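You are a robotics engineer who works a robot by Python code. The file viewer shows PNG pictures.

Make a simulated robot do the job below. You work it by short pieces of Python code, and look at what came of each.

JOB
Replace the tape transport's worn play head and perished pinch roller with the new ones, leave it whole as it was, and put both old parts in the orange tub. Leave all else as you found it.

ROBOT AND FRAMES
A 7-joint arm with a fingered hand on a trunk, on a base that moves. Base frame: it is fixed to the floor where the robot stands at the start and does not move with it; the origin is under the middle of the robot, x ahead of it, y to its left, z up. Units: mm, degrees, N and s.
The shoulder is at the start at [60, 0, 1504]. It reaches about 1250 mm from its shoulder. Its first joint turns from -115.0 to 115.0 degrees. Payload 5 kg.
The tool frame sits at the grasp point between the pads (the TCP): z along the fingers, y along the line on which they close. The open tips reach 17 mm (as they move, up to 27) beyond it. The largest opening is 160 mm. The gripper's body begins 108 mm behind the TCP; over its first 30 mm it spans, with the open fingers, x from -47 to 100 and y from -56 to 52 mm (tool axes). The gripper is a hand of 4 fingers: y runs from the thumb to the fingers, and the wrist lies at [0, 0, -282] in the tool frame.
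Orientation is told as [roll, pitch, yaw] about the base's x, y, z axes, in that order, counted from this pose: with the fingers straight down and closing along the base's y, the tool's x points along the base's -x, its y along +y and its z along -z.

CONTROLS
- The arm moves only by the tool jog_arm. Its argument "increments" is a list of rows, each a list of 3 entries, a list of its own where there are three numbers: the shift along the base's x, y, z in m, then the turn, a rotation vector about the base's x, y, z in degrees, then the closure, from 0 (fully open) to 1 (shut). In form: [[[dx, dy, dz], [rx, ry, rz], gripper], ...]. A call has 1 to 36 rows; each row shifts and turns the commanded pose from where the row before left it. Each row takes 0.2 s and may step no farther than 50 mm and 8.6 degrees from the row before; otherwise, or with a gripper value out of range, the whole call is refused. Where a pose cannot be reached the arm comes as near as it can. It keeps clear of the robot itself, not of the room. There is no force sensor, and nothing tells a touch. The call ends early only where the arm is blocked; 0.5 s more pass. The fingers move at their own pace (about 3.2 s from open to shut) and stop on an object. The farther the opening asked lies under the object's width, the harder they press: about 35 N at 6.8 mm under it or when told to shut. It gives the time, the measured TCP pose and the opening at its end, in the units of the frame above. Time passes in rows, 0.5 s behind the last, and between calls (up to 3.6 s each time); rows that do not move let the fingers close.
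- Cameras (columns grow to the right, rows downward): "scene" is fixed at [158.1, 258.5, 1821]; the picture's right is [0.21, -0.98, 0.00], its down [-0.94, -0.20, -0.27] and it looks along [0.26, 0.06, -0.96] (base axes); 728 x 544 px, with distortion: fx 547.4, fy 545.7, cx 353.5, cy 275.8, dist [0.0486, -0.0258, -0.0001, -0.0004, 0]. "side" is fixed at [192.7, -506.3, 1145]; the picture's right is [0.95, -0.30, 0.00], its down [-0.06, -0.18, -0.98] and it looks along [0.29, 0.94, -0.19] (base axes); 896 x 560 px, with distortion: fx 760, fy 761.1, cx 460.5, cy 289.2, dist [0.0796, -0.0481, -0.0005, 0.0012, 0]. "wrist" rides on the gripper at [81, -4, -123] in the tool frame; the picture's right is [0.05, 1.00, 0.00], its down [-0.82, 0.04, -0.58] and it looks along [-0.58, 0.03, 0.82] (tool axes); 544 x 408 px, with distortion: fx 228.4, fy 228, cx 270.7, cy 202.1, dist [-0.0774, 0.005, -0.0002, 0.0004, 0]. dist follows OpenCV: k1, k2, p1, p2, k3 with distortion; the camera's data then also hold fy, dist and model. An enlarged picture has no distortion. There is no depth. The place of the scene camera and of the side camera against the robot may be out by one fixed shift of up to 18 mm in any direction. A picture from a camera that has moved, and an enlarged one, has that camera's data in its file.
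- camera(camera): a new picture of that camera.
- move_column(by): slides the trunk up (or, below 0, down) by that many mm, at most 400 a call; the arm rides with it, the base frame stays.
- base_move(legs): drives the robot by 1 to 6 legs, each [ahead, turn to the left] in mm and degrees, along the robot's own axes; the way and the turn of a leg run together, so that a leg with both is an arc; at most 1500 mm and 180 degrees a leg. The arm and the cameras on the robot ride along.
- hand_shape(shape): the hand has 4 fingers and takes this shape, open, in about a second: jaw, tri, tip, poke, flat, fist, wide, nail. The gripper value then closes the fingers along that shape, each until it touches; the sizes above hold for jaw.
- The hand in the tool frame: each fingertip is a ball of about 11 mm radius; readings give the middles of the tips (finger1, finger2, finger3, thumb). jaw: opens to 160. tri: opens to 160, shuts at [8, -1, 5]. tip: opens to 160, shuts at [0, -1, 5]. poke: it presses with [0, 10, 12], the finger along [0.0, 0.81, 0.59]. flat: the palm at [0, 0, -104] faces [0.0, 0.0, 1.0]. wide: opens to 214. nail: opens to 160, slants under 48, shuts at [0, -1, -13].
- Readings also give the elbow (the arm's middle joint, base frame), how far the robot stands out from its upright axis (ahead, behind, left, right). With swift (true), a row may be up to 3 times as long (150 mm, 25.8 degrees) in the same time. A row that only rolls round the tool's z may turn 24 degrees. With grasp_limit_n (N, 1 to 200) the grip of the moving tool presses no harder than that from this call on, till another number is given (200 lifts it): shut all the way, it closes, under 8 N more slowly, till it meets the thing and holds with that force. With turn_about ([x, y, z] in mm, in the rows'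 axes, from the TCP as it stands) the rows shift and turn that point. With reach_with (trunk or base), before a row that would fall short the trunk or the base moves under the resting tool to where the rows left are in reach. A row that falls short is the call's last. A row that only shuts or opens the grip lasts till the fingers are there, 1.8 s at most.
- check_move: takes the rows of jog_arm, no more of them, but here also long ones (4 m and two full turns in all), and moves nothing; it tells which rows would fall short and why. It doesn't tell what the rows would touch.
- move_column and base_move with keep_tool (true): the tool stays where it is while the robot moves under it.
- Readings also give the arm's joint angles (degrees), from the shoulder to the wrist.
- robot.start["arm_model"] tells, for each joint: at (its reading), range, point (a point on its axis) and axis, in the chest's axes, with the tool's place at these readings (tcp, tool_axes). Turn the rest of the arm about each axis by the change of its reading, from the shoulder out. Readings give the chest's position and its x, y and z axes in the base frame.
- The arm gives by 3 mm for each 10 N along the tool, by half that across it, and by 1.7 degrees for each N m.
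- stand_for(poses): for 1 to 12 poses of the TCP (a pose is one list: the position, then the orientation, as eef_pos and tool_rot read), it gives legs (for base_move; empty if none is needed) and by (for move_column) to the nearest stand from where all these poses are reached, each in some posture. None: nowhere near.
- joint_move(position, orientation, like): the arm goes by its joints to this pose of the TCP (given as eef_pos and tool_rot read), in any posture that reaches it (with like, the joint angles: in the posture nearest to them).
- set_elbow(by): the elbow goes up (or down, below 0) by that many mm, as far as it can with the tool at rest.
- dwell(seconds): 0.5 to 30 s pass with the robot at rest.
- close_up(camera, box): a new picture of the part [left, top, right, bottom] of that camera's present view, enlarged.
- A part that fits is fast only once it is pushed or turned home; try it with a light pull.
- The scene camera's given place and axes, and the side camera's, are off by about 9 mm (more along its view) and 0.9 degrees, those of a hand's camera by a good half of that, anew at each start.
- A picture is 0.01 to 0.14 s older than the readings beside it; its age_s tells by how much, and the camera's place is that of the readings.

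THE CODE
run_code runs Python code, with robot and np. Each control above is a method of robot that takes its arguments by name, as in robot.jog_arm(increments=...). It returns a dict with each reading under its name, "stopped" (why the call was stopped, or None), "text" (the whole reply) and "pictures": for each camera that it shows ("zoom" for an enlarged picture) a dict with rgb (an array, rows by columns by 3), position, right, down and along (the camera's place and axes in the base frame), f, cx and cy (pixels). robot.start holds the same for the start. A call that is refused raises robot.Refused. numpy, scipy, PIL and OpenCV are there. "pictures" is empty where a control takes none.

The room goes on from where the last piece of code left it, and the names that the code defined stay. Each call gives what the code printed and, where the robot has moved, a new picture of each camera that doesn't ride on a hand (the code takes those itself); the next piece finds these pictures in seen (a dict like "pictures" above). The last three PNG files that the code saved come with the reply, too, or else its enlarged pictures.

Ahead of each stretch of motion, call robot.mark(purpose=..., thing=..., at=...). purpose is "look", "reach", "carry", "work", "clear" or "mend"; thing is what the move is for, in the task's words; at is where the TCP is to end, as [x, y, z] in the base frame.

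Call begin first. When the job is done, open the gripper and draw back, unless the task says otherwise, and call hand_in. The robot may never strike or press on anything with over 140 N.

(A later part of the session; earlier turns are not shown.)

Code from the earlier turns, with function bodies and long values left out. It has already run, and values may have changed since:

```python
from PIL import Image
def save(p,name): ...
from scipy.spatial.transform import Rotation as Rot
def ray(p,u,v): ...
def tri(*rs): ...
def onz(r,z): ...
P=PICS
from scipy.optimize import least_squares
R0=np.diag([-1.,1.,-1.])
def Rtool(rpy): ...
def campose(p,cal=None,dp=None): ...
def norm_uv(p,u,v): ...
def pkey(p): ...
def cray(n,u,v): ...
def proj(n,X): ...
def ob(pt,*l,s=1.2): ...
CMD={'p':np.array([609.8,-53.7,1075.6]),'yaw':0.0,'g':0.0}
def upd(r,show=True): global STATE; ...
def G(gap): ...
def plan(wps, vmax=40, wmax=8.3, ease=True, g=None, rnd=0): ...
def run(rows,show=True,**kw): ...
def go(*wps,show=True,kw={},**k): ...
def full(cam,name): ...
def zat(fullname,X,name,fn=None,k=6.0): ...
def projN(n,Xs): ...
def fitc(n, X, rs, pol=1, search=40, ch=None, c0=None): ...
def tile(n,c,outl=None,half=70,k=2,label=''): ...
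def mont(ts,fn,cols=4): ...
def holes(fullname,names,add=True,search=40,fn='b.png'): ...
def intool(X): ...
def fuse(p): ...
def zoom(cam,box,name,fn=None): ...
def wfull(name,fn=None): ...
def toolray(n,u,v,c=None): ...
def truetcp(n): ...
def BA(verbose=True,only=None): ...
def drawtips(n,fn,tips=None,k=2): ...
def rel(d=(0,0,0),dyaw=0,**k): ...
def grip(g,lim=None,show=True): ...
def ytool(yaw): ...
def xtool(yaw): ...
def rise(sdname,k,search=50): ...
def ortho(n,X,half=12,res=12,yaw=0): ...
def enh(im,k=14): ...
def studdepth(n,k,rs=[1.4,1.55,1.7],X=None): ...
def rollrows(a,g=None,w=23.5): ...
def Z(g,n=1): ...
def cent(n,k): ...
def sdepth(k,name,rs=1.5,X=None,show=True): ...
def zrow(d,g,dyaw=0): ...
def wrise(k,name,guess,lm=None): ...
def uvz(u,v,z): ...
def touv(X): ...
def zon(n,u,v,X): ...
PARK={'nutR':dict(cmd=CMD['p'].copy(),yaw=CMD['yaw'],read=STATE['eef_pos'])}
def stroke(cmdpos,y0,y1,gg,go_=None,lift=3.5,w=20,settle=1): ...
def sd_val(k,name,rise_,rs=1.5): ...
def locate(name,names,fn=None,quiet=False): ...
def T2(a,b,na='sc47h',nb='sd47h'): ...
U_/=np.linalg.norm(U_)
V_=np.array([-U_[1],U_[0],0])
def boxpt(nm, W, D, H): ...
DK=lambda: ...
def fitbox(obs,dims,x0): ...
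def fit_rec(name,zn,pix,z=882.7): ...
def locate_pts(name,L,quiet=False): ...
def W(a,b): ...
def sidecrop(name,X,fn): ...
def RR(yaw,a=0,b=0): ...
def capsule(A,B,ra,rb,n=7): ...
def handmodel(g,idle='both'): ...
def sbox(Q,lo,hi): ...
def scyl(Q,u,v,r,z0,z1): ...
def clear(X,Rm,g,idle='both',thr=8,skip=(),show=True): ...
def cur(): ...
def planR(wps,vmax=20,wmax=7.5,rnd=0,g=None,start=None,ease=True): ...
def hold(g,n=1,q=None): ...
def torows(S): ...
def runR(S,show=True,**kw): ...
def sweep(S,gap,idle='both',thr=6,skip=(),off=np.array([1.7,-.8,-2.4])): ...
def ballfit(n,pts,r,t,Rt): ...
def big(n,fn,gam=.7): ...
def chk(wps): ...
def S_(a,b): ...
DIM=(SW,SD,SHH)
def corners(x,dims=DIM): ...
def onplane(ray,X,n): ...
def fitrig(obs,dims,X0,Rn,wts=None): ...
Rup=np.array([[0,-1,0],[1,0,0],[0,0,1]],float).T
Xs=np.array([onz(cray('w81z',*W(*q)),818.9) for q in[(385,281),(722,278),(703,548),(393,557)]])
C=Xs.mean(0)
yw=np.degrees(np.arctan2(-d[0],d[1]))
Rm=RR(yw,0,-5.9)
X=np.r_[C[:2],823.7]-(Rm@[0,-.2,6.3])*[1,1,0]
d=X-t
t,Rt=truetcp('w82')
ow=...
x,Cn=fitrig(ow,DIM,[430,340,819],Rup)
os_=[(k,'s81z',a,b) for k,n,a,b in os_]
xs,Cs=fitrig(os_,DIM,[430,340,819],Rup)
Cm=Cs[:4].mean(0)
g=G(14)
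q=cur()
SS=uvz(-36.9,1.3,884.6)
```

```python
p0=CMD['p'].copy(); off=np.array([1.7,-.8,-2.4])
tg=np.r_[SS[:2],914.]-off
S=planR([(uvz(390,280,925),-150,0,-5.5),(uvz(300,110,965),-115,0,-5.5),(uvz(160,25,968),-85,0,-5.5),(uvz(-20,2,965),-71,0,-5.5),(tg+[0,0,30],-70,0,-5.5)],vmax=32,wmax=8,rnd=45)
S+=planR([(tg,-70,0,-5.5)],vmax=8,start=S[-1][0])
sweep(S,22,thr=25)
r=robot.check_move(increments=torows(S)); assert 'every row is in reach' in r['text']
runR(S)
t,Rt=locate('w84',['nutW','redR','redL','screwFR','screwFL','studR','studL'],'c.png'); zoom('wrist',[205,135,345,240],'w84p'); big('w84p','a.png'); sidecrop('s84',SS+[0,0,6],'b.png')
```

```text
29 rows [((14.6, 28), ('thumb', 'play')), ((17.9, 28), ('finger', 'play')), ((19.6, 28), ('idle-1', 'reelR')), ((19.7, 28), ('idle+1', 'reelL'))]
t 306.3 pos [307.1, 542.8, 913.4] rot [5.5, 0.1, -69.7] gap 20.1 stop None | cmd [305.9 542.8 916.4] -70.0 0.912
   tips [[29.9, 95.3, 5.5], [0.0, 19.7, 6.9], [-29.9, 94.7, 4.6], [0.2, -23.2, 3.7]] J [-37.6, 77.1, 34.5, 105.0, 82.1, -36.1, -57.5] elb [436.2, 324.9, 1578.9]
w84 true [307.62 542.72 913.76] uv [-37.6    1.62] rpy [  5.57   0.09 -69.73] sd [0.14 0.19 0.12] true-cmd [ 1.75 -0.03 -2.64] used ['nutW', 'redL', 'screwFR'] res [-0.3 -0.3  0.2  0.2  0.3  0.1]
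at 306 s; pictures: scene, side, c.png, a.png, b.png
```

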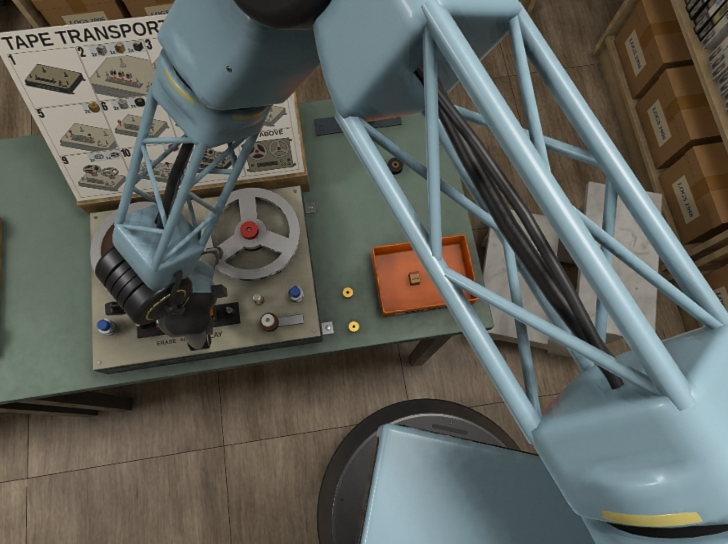

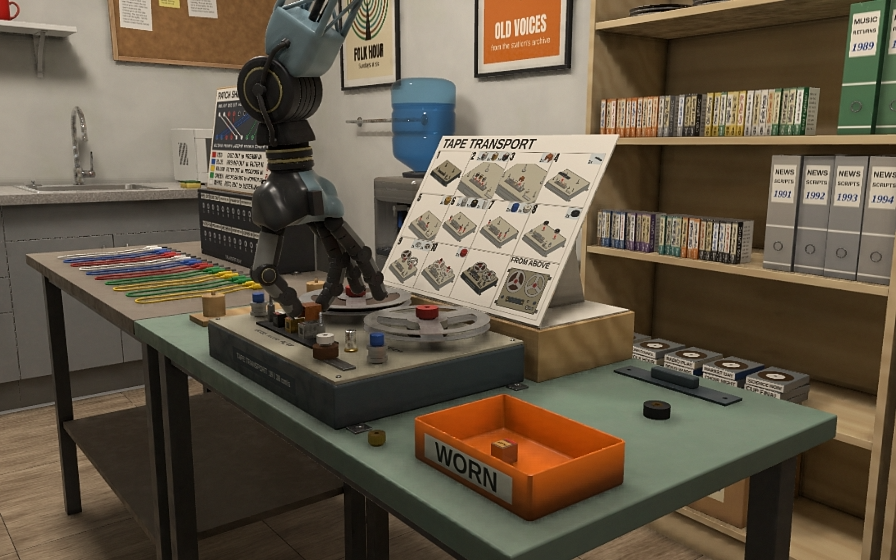

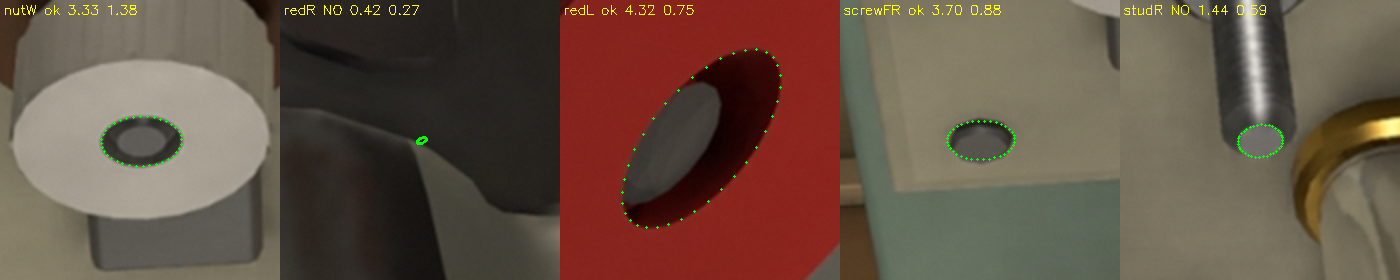

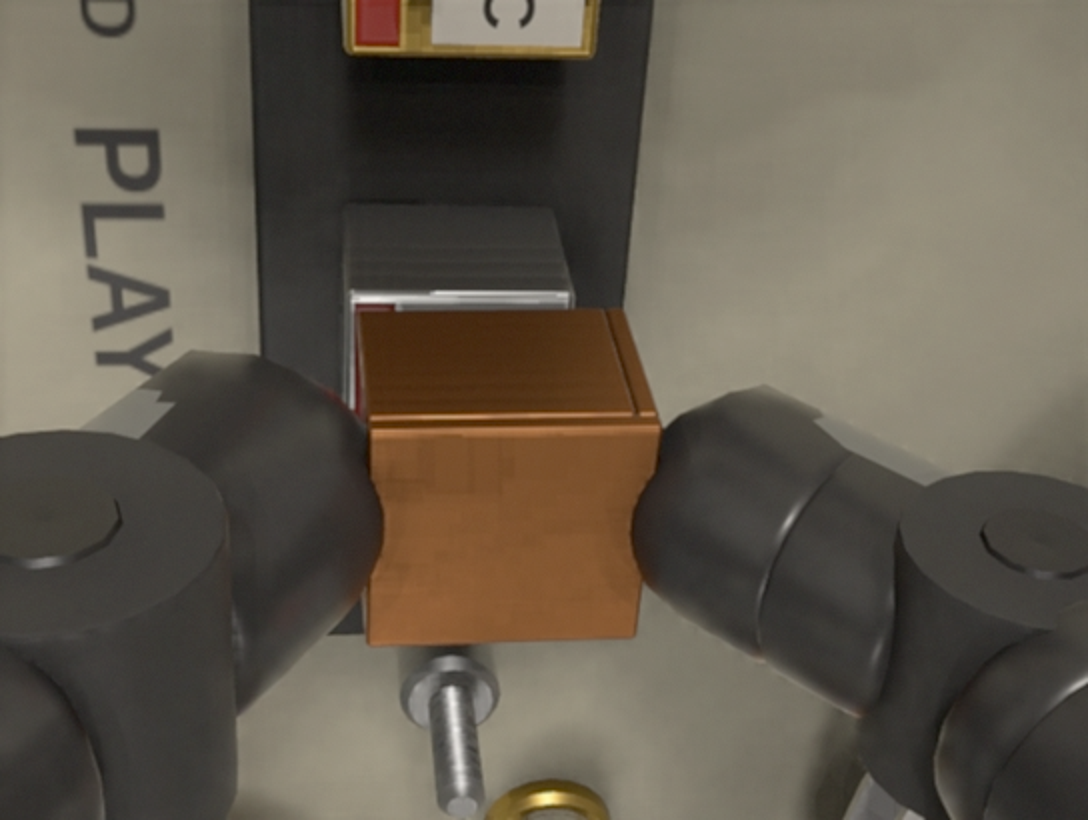

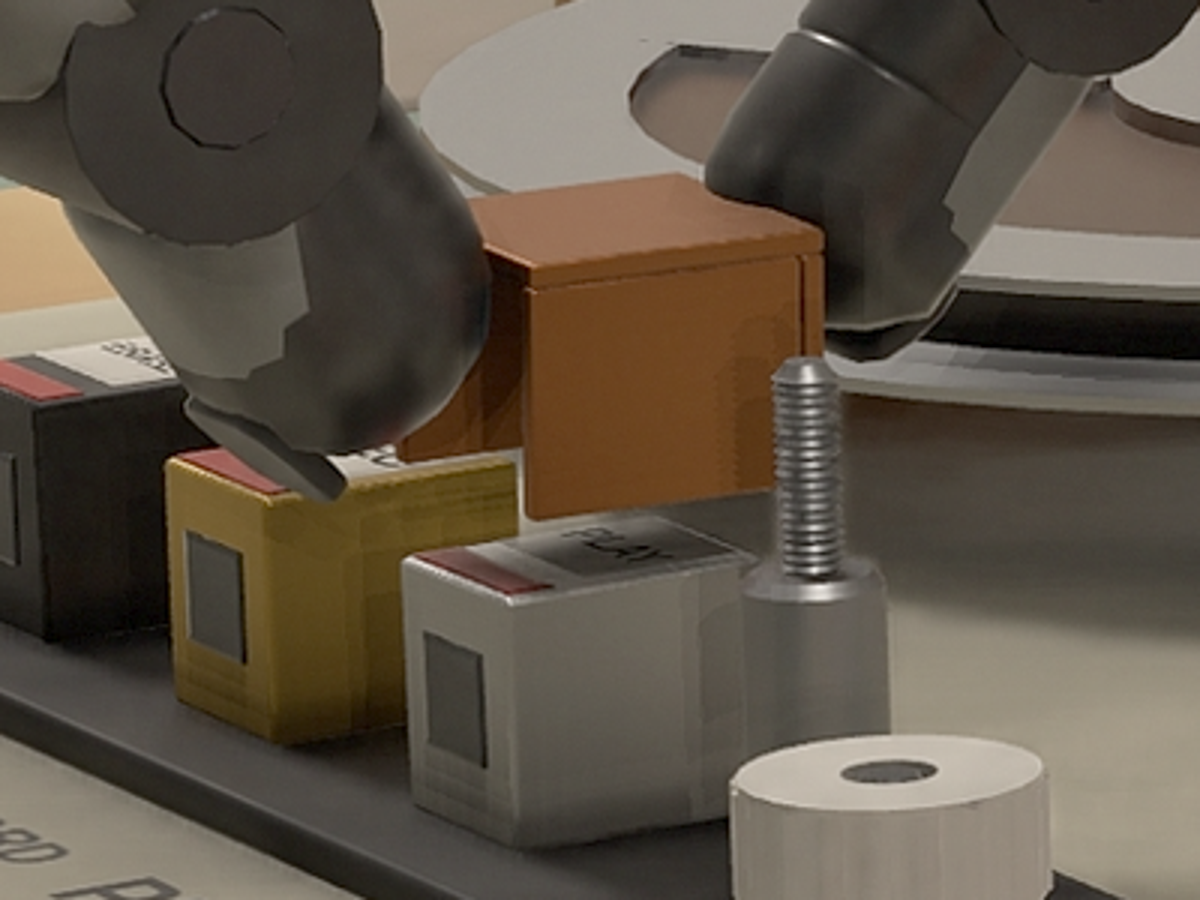

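```python
I3=np.eye(3)
ow=[(k,'w84p',*W(*q)) for k,q in dict(TFL=(368,431),TBL=(662,428),TBR=(635,639),TFR=(367,647),BFL=(358,312),BBL=(623,308)).items()]
os_=[(k,'s84z',*S_(*q)) for k,q in dict(TFR=(528,268),TBR=(825,231),TBL=(678,172),BFR=(529,521),BFL=(397,462)).items()]
x,Cn=fitrig(ow+os_,DIM,[-37,2,909],I3); print('bottom centre',touv(Cn[4:].mean(0)))
x1,Cn1=fitrig(ow,DIM,[-37,2,909],I3); print('bottom centre',touv(Cn1[4:].mean(0)))
hw=[(k,'w84p',*W(*q)) for k,q in dict(TFL=(346,290),TBL=(574,290),BFL=(344,204),BBL=(553,206)).items()]
hs=[(k,'s84z',*S_(*q)) for k,q in dict(TFR=(508,598),TFL=(402,556),BFR=(515,850),BFL=(413,806),TBR=(757,556),TBL=(652,514)).items()]
xh,Ch=fitrig(hw+hs,(17.8,21.6,19.7),[-37,0,882.7],I3)
print(PARK['shield_grip']['t'],touv(PARK['shield_grip']['t']))
```

```text
top centre uvz [-35.99   2.51 909.12] rot [-1.   1.4 -0.3] res 1.8
bottom centre [-36.48127015   2.15024896 889.03242862]
top centre uvz [-35.97   2.52 909.11] rot [-0.5  1.2  0.2] res 1.3
bottom centre [-36.37729476   2.34797502 889.01764024]
top centre uvz [-37.46   0.02 882.73] rot [ 0.5 -0.7 -0.1] res 1.7
[308.39332109 543.591808   888.76661766] [-38.14774225   2.64909437 888.76661766]
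at 306 s; pictures: none, as the robot has not moved
```

```python
d=-1.3*U_-0.85*V_
runR(planR([(CMD['p']+d+[0,0,-3],-69.9,-1.2,-5.5),(CMD['p']+d+[0,0,-15.6],-69.9,-1.2,-5.5)],vmax=3.5))
t,Rt=locate('w85',['nutW','redL','screwFR','studR']); zoom('wrist',[205,135,345,240],'w85p'); big('w85p','a.png'); sidecrop('s85',SS+[0,0,6],'b.png'); zat('s85',uvz(-7,95,895),'s85i','c.png')
```

```text
t 308.0 pos [307.0, 542.2, 899.2] rot [5.7, -1.2, -69.7] gap 20.1 stop None | cmd [304.6 543.7 900.8] -69.9 0.912
   tips [[29.9, 95.3, 5.5], [0.0, 19.7, 6.9], [-29.9, 94.7, 4.6], [0.2, -23.2, 3.7]] J [-38.7, 78.7, 33.9, 103.2, 82.9, -36.8, -58.3] elb [429.4, 330.4, 1565.4]
w85 true [306.64 542.58 898.57] uv [-37.81   0.65] rpy [  5.66  -1.15 -69.71] sd [0.28 0.72 0.49] true-cmd [ 2.03 -1.09 -2.23] used ['nutW', 'screwFR'] res [-0.  -0.4  0.1  0.5]
at 308 s; pictures: scene, side, a.png, b.png, c.png
```

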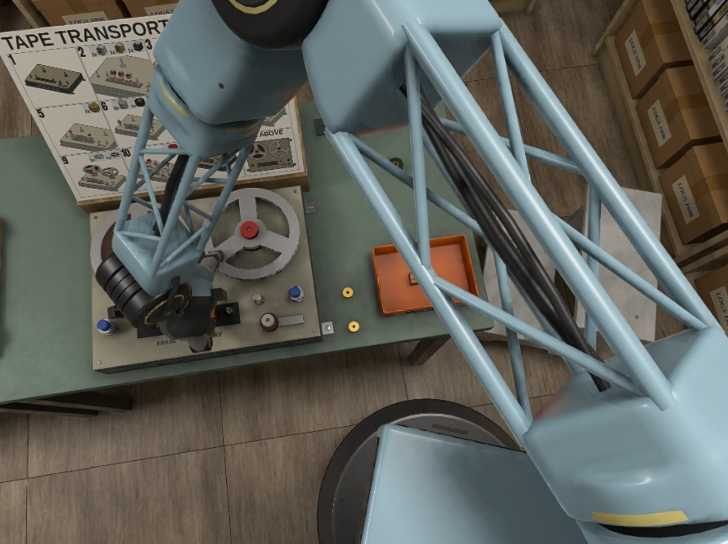

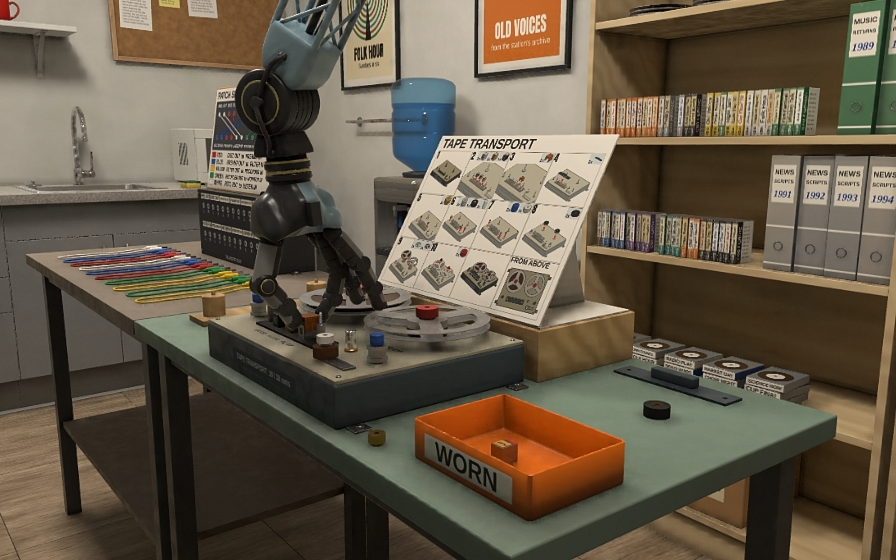

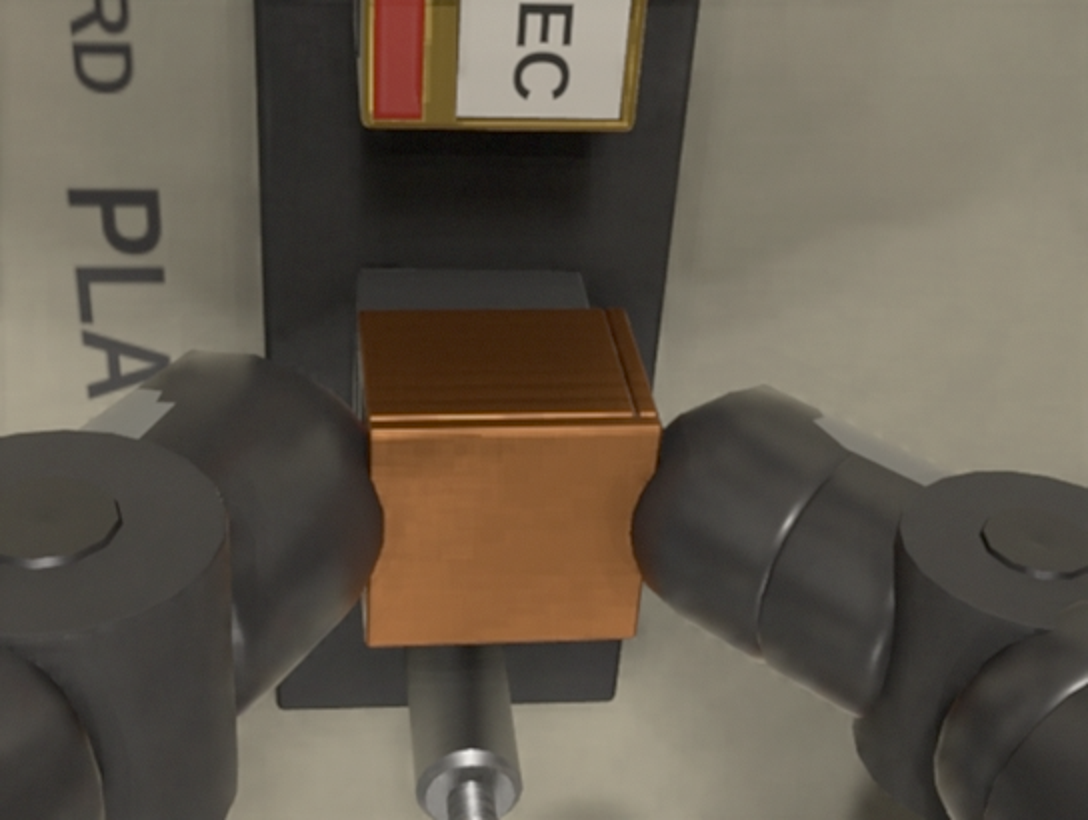

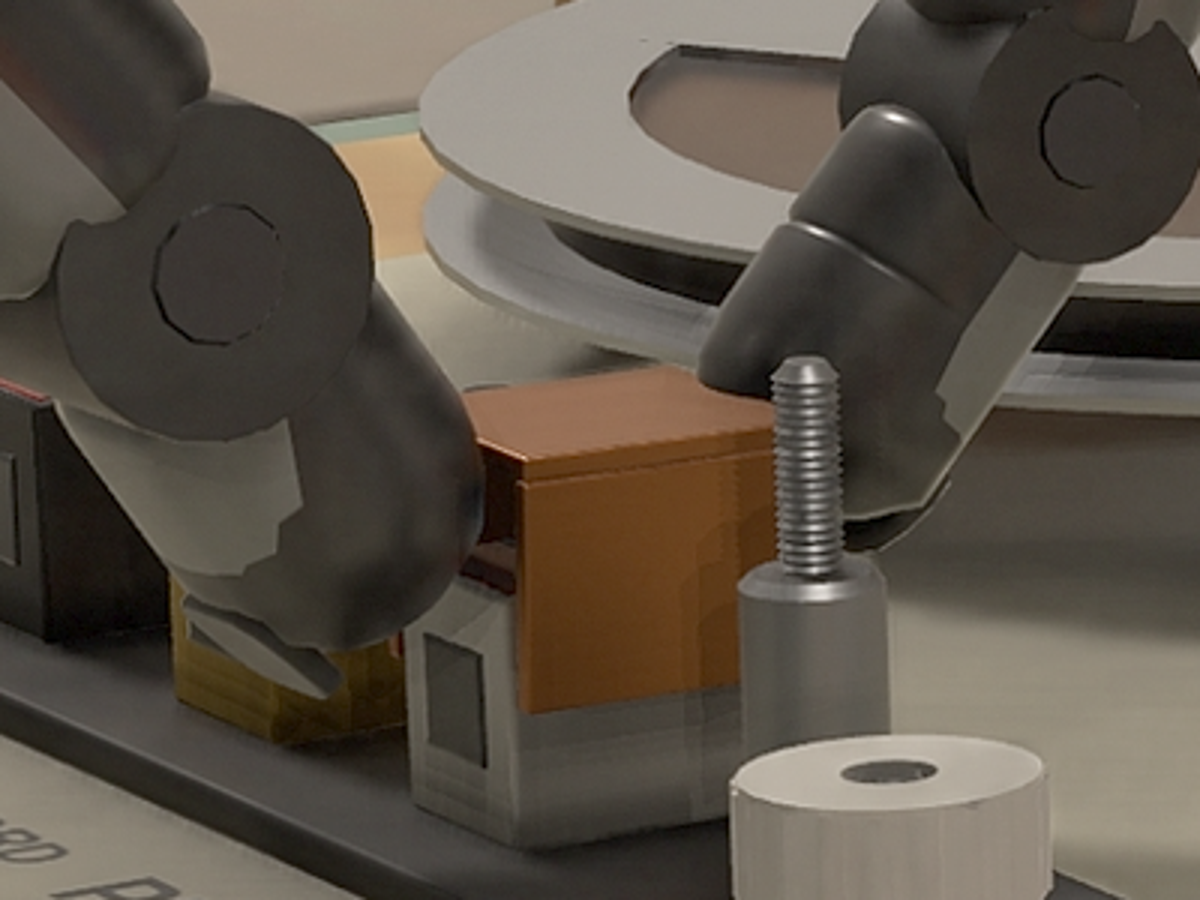

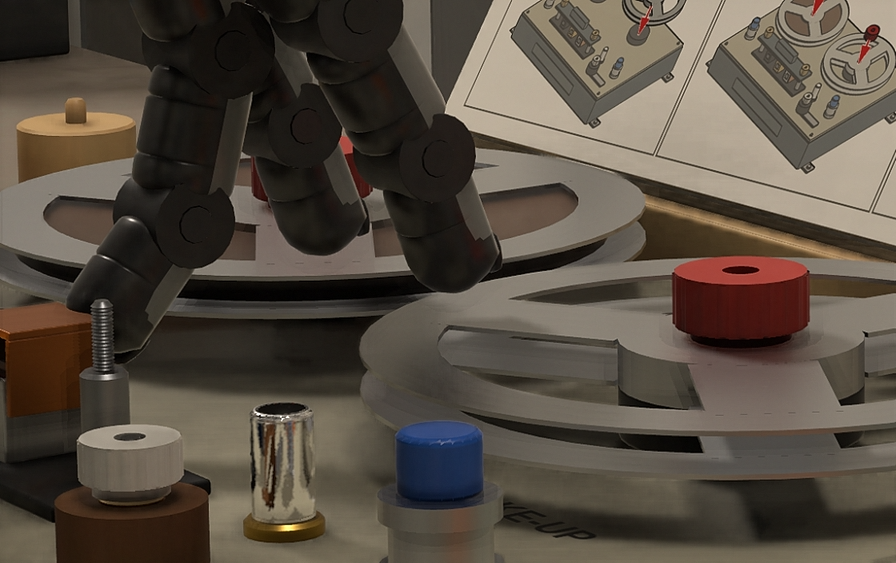

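```python
print('idle bottoms',touv(zon('s85i',445,292,t+Rt@[-30,95,5])).round(1),touv(zon('s85i',318,255,t+Rt@[30,95,5])).round(1))
pts=[(360,352),(372,376),(440,400),(560,414),(700,417),(850,411),(385,322),(470,293),(600,267)]
def f(x): return [np.hypot(*(touv(onz(cray('s85i',*q),x[0]))[:2]-[50,140]))-x[1] for q in pts]
s=least_squares(f,[886,89]); print('reelR top z, r',s.x,np.round(s.fun,1))
```

```text
idle bottoms [ -8.   95.  892.3] [-67.7  95.5 891. ]
reelR top z, r [886.32251746  84.84909607] [ 4.2  6.9  5.8  0.2 -5.4 -6.5  0.8 -4.2 -1.8]
at 308 s; pictures: none, as the robot has not moved
```

```python
robot.mark(purpose='work',thing='head shield',at=[float(x) for x in t+[0,0,-2]])
q=cur(); q[2]-=2
runR([(q,CMD['g'])]+hold(CMD['g'],1,q)+hold(G(30),1,q))
wfull('w86'); zoom('wrist',[205,135,345,240],'w86p'); big('w86p','a.png'); sidecrop('s86',SS+[0,0,6],'b.png')
```

```text
t 309.8 pos [305.8, 543.8, 897.1] rot [5.7, -1.2, -69.7] gap 29.4 stop None | cmd [304.6 543.7 898.8] -69.9 0.812
   tips [[30.6, 117.3, -8.8], [0.0, 26.3, 7.4], [-30.1, 118.9, -9.7], [-0.1, -28.6, 3.3]] J [-38.8, 78.9, 33.9, 103.0, 82.7, -36.8, -58.1] elb [428.2, 333.4, 1563.2]
at 310 s; pictures: scene, side, a.png, b.png
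```

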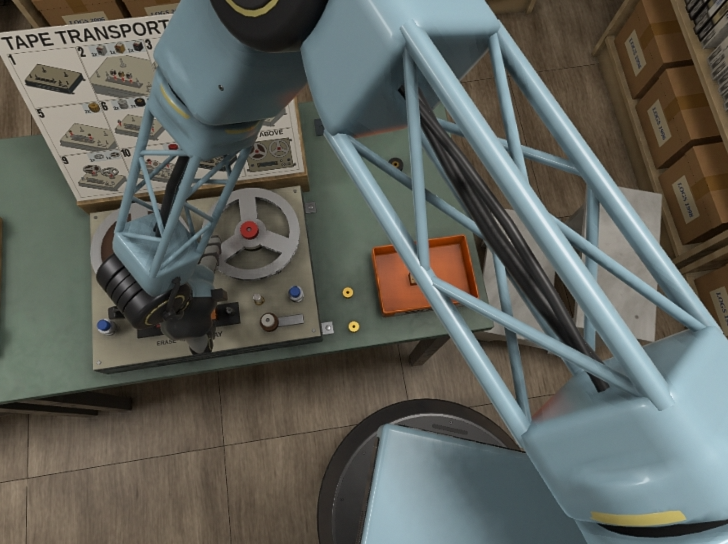

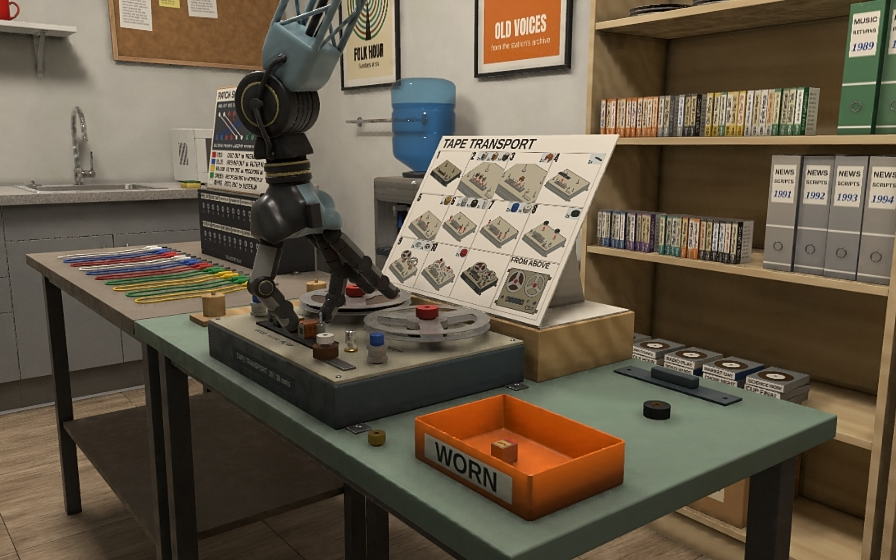

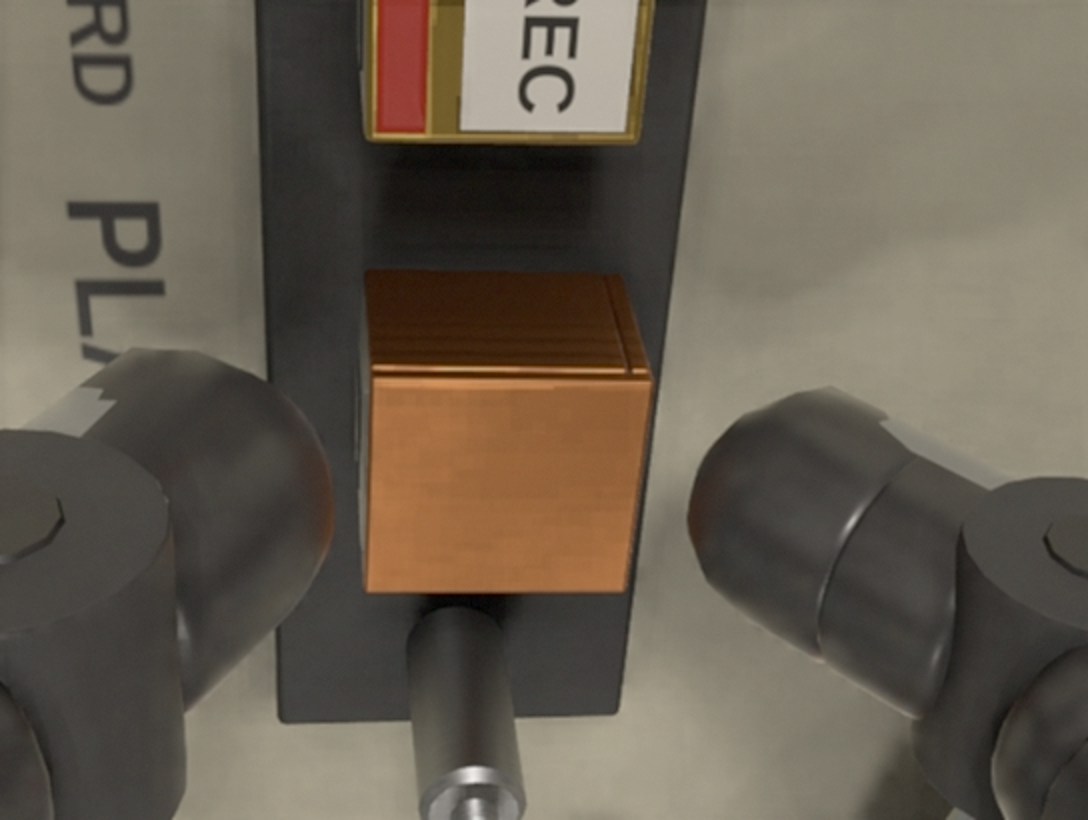

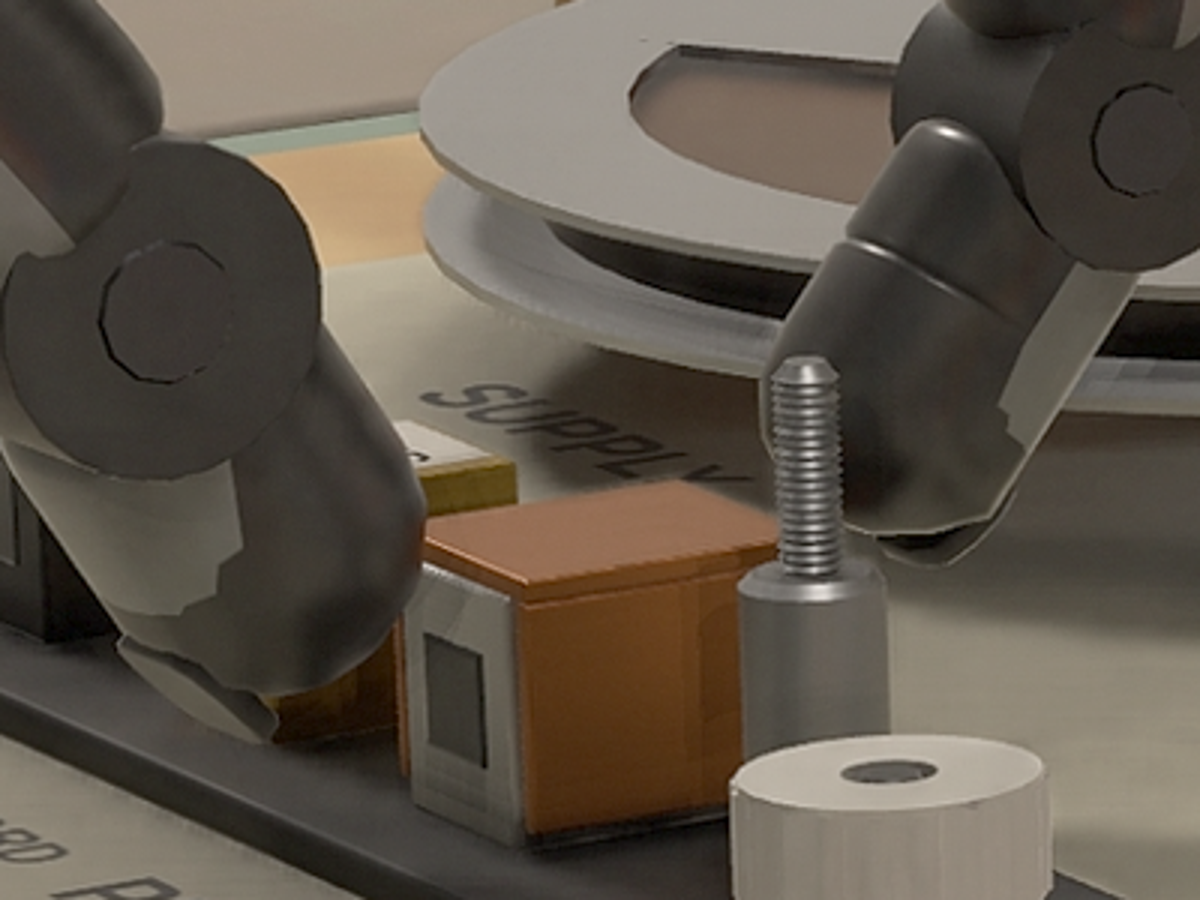

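```python
t,Rt=locate('w86',['nutW','redL','screwFR','studR'])
ow=[(k,'w86p',*W(*q)) for k,q in dict(TFL=(371,377),TBL=(654,379),TBR=(627,593),TFR=(365,593),BFL=(365,268),BBL=(620,274)).items()]
os_=[(k,'s86z',*S_(*q)) for k,q in dict(TFR=(524,584),TBL=(682,479),BFR=(529,838),BFL=(401,776)).items()]
x,Cn=fitrig(ow+os_,DIM,[-37,2,885],I3); print('bottom centre',touv(Cn[4:].mean(0)))
print([k for k in P if k[0]=='s' and P[k]['cam']=='side'][-60:])
```

```text
w86 true [306.14 543.4  896.74] uv [-38.75   0.48] rpy [  5.61  -1.15 -69.69] sd [0.28 0.72 0.49] true-cmd [ 1.53 -0.27 -2.06] used ['nutW', 'screwFR'] res [ 0. -0.  0.  0.]
top centre uvz [-37.09   1.75 884.63] rot [-0.  -0.4 -1.3] res 2.4
bottom centre [-36.94973714   1.74613797 864.534375  ]
['sd53', 'sd53k', 'sd54', 'sd54k', 'sd55', 'sd55k', 'sd56', 'sd56k', 'sd56k2', 'sd57', 'sd57h', 'sd58', 'sd58h', 'sd59', 'sd59h', 'sd60', 'sd60h', 's0', 's60', 's60h', 's60p', 's66', 's66z', 's67', 's67z', 's68', 's68z', 's69', 's69z', 's70', 's70z', 's72', 's72z', 's73', 's73z', 's74', 's74z', 's75', 's75z', 's76', 's76z', 's77', 's77z', 's78', 's78z', 's79', 's79z', 's81', 's81z', 's82', 's82z', 's83', 's83z', 's84', 's84z', 's85', 's85z', 's85i', 's86', 's86z']
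at 310 s; pictures: 804_zoom.png, 805_zoom.png, 806_zoom.png
```

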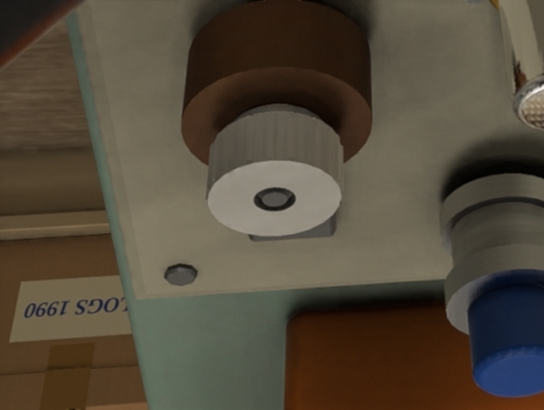

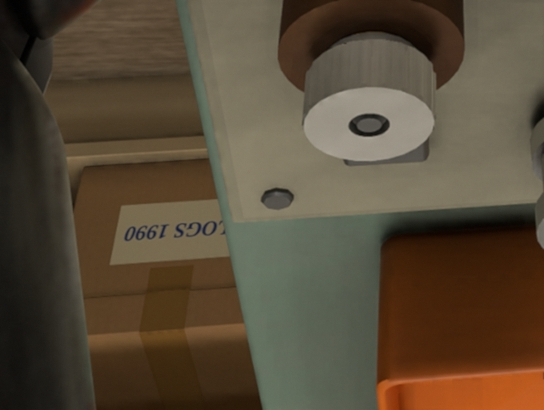

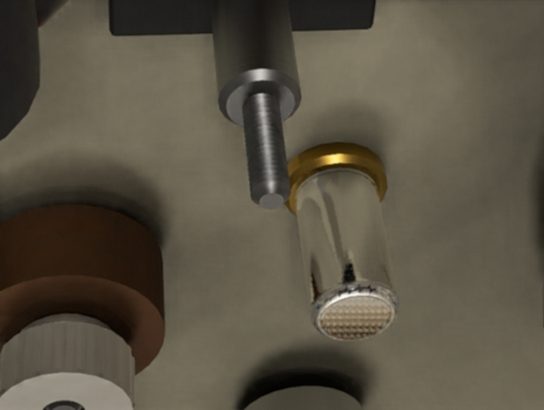

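```python
def warp(n,X,half=40,k=7):
    c=proj(n,X); p=P[n]; s=p['f']/4560.
    im=Image.fromarray((255*(p['rgb']/255.)**.7).astype(np.uint8)); h=half*2.4*s
    return np.array(im.transform((600,600),Image.EXTENT,(c[0]+.5-h,c[1]+.5-h,c[0]+.5+h,c[1]+.5+h),Image.BICUBIC))
print([k for k in P if P[k]['cam']=='side' and k.startswith('sd4')],[k for k in P if P[k]['cam']=='side' and k.startswith('sd5')][:8])
X=uvz(-37,0,874)
Image.fromarray(np.hstack([warp('sd47h',X),warp('s86z',X)])).save('a.png')
```

```text
['sd4', 'sd4n', 'sd41', 'sd41n', 'sd43', 'sd43n', 'sd45', 'sd45n', 'sd46', 'sd46n', 'sd47', 'sd47h', 'sd47k', 'sd48', 'sd48h', 'sd49', 'sd49h'] ['sd5', 'sd5n', 'sd50', 'sd50h', 'sd51', 'sd51h', 'sd51s', 'sd52']
at 310 s; pictures: a.png
```

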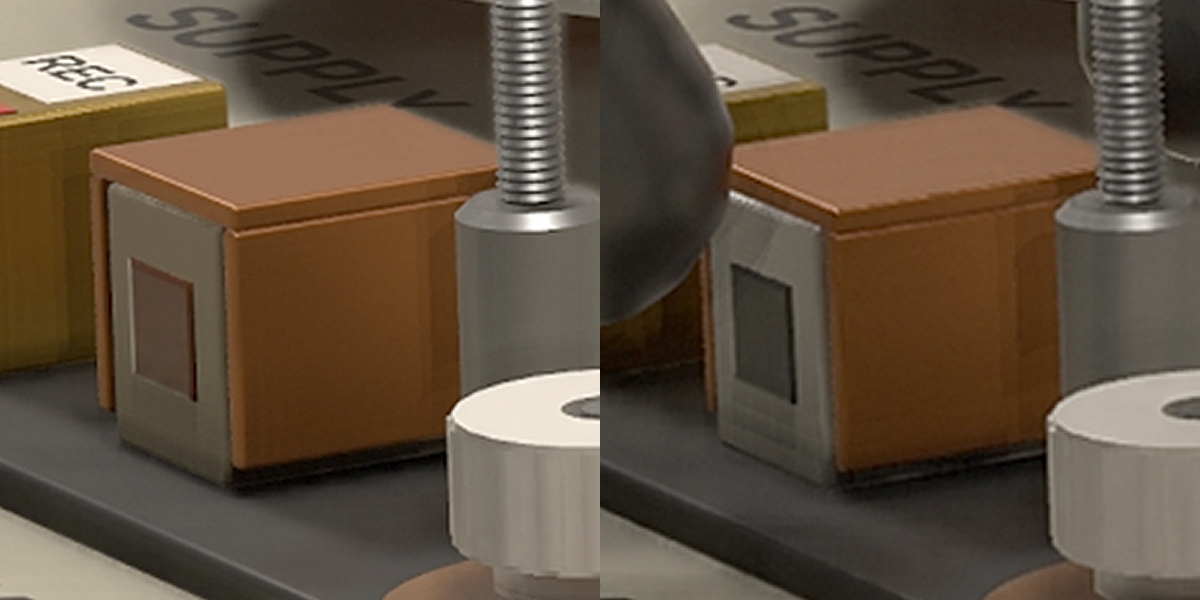

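```python
nail=Rt@[0,23.7,19.7]; Xp=uvz(-37.1,1.5,884.6)-nail; print(touv(Xp))
robot.mark(purpose='work',thing='head shield',at=[float(x) for x in Xp])
d=Xp-t; p0=CMD['p'].copy()
S=planR([(p0+[0,0,d[2]+6],-69.9,-.6,-5.5),(p0+d+[0,0,6],-69.9,0,-5.5),(p0+d,-69.9,0,-5.5)],vmax=7,rnd=4)
S+=planR([(p0+d+[0,0,-4.5],-69.9,0,-5.5)],vmax=2.3,start=S[-1][0])
sweep(S,29.4,idle='open',thr=8)
runR(S,grasp_limit_n=20)
t,Rt=locate('w87',['nutW','redL','screwFR','studR']); zoom('wrist',[225,135,365,240],'w87p'); big('w87p','a.png'); sidecrop('s87',SS+[0,0,6],'b.png')
```

```text
[-37.51587376 -24.01081978 901.88598054]
10 rows [((-3.1, 9), ('finger', 'play')), ((5.6, 0), ('thumb', 'play'))]
t 312.2 pos [284.0, 534.5, 901.5] rot [6.2, 0.1, -69.6] gap 31.2 stop None | cmd [282.1 534.  899.4] -69.9 0.812
   tips [[31.1, 121.5, -13.3], [-0.2, 26.5, 6.5], [-29.7, 125.5, -14.7], [-0.1, -28.6, 3.3]] J [-39.4, 78.3, 33.9, 106.5, 77.2, -36.7, -51.0] elb [425.2, 336.8, 1567.3]
w87 true [284.   534.52 901.17] uv [-38.18 -23.38] rpy [  6.29   0.1  -69.63] sd [0.34 0.67 0.5 ] true-cmd [1.89 0.57 1.73] used ['nutW', 'screwFR'] res [-0.  -0.3  0.1  0.4]
at 312 s; pictures: scene, side, a.png, b.png
```

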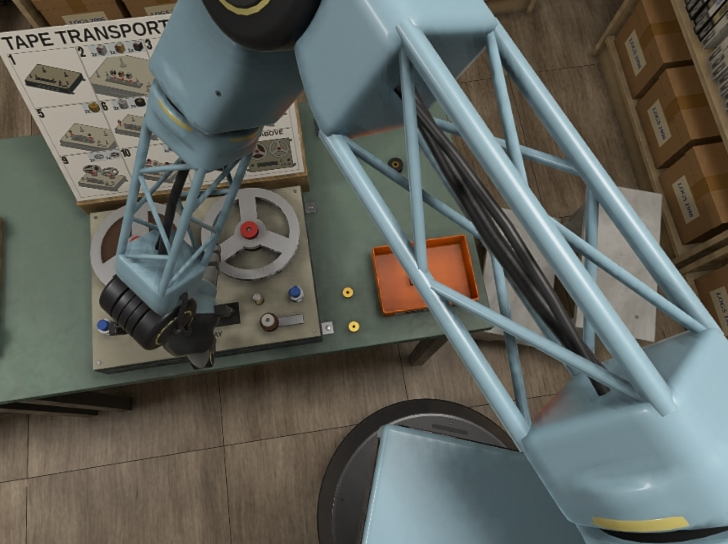

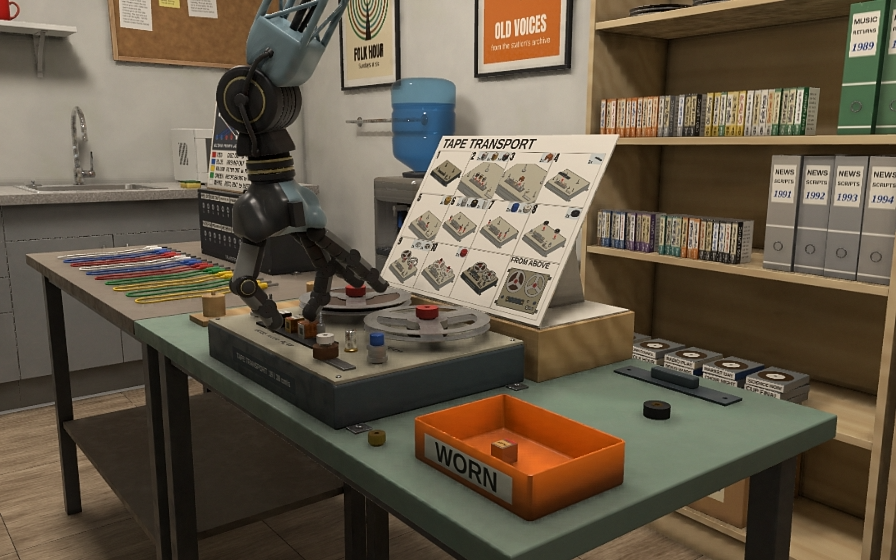

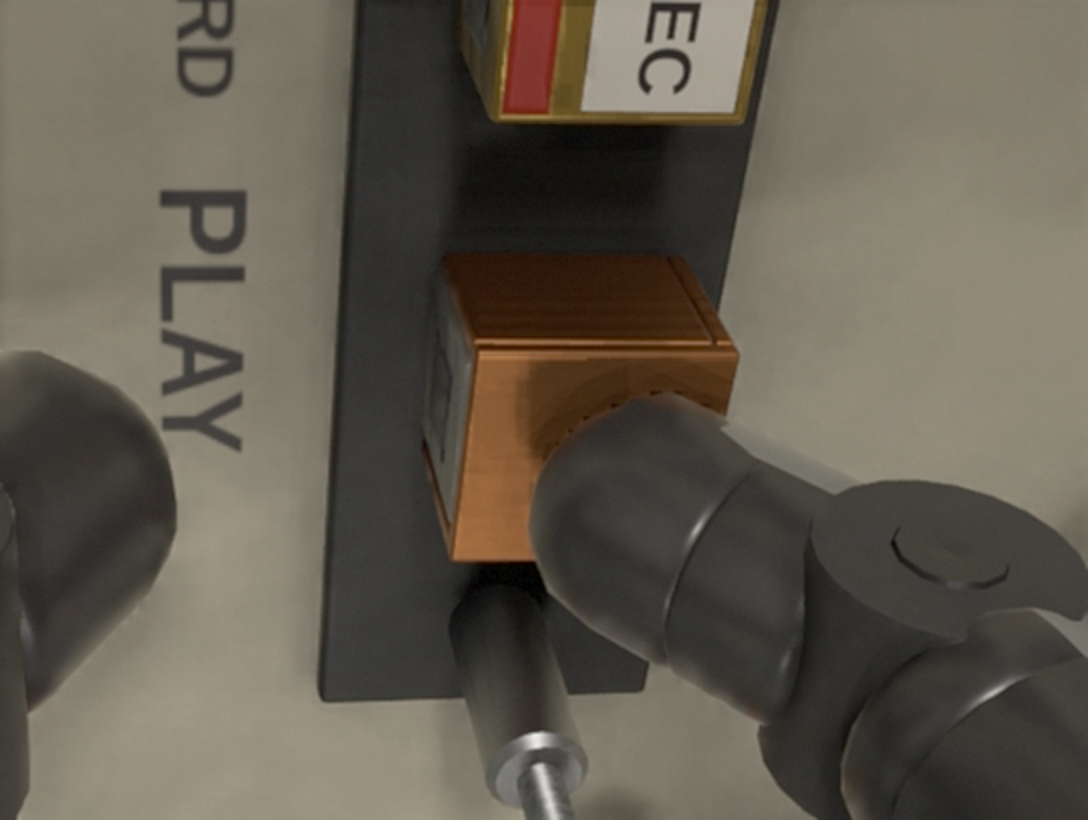

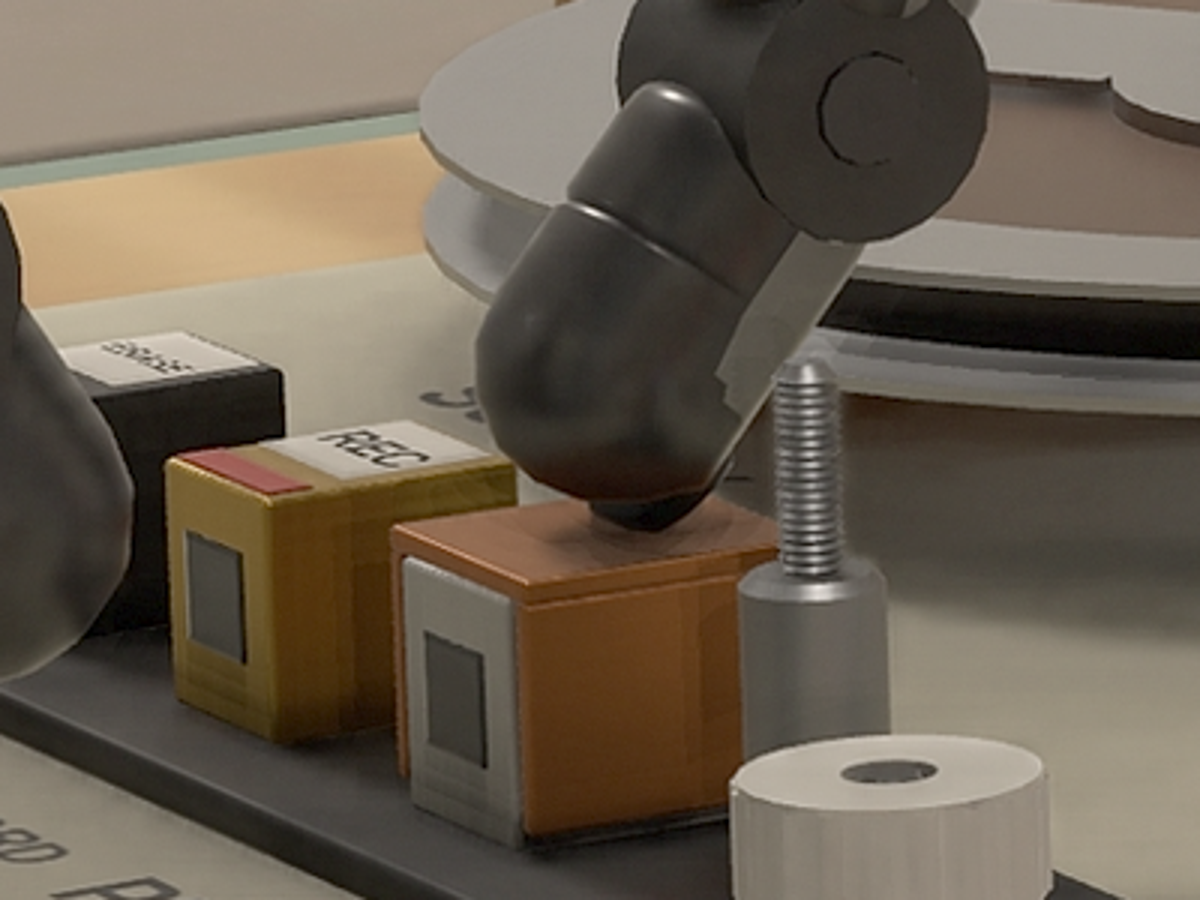

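```python
CV=np.array([783.3,374.6,0]); print(touv(CV))
robot.mark(purpose='reach',thing='head cover',at=[783.3,374.6,823.])
p0=CMD['p'].copy(); tg=CV+[0,0,850]-off
S=planR([(p0+[0,0,62],-70,0,-3),(uvz(150,25,965),-70,0,0),(uvz(298,130,950),-70,0,0),(uvz(296,350,915),-70,0,0),(tg+[0,0,28],-70,0,0)],vmax=32,wmax=8,rnd=45)
S+=planR([(tg,-70,0,0)],vmax=8,start=S[-1][0])
sweep(S,29.4,idle='open',thr=30)
r=robot.check_move(increments=torows(S)); assert 'every row is in reach' in r['text'], r['text']
runR(S)
wfull('w88','a.png'); t,Rt=truetcp('w88'); print(touv(t)); zat('w88',CV+[0,0,815],'w88z',k=2.4); big('w88z','b.png')
```

```text
[286.18717875 388.52659289   0.        ]
30 rows [((9.1, 0), ('finger', 'play')), ((18.7, 29), ('finger', 'handle')), ((19.5, 29), ('thumb', 'handle')), ((23.4, 0), ('finger', 'studR')), ((24.1, 23), ('cam', 'board')), ((25.0, 0), ('finger', 'postR')), ((27.2, 29), ('finger', 'cover')), ((28.3, 0), ('thumb', 'deck')), ((28.4, 0), ('finger', 'rec')), ((28.9, 0), ('finger', 'plate')), ((29.6, 29), ('thumb', 'cover'))]
t 318.6 pos [783.5, 375.9, 849.3] rot [0.4, -0.1, -69.8] gap 30.4 stop None | cmd [781.6 375.4 852.4] -70.0 0.812
   tips [[31.1, 121.5, -13.3], [0.2, 25.5, 5.7], [-29.7, 125.5, -14.7], [-0.1, -28.6, 3.3]] J [-8.4, 96.0, 42.0, 54.0, 117.4, -48.4, -145.3] elb [541.1, 100.2, 1422.8]
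[285.57711749 389.24043086 849.34732342]
at 319 s; pictures: scene, side, a.png, b.png
```

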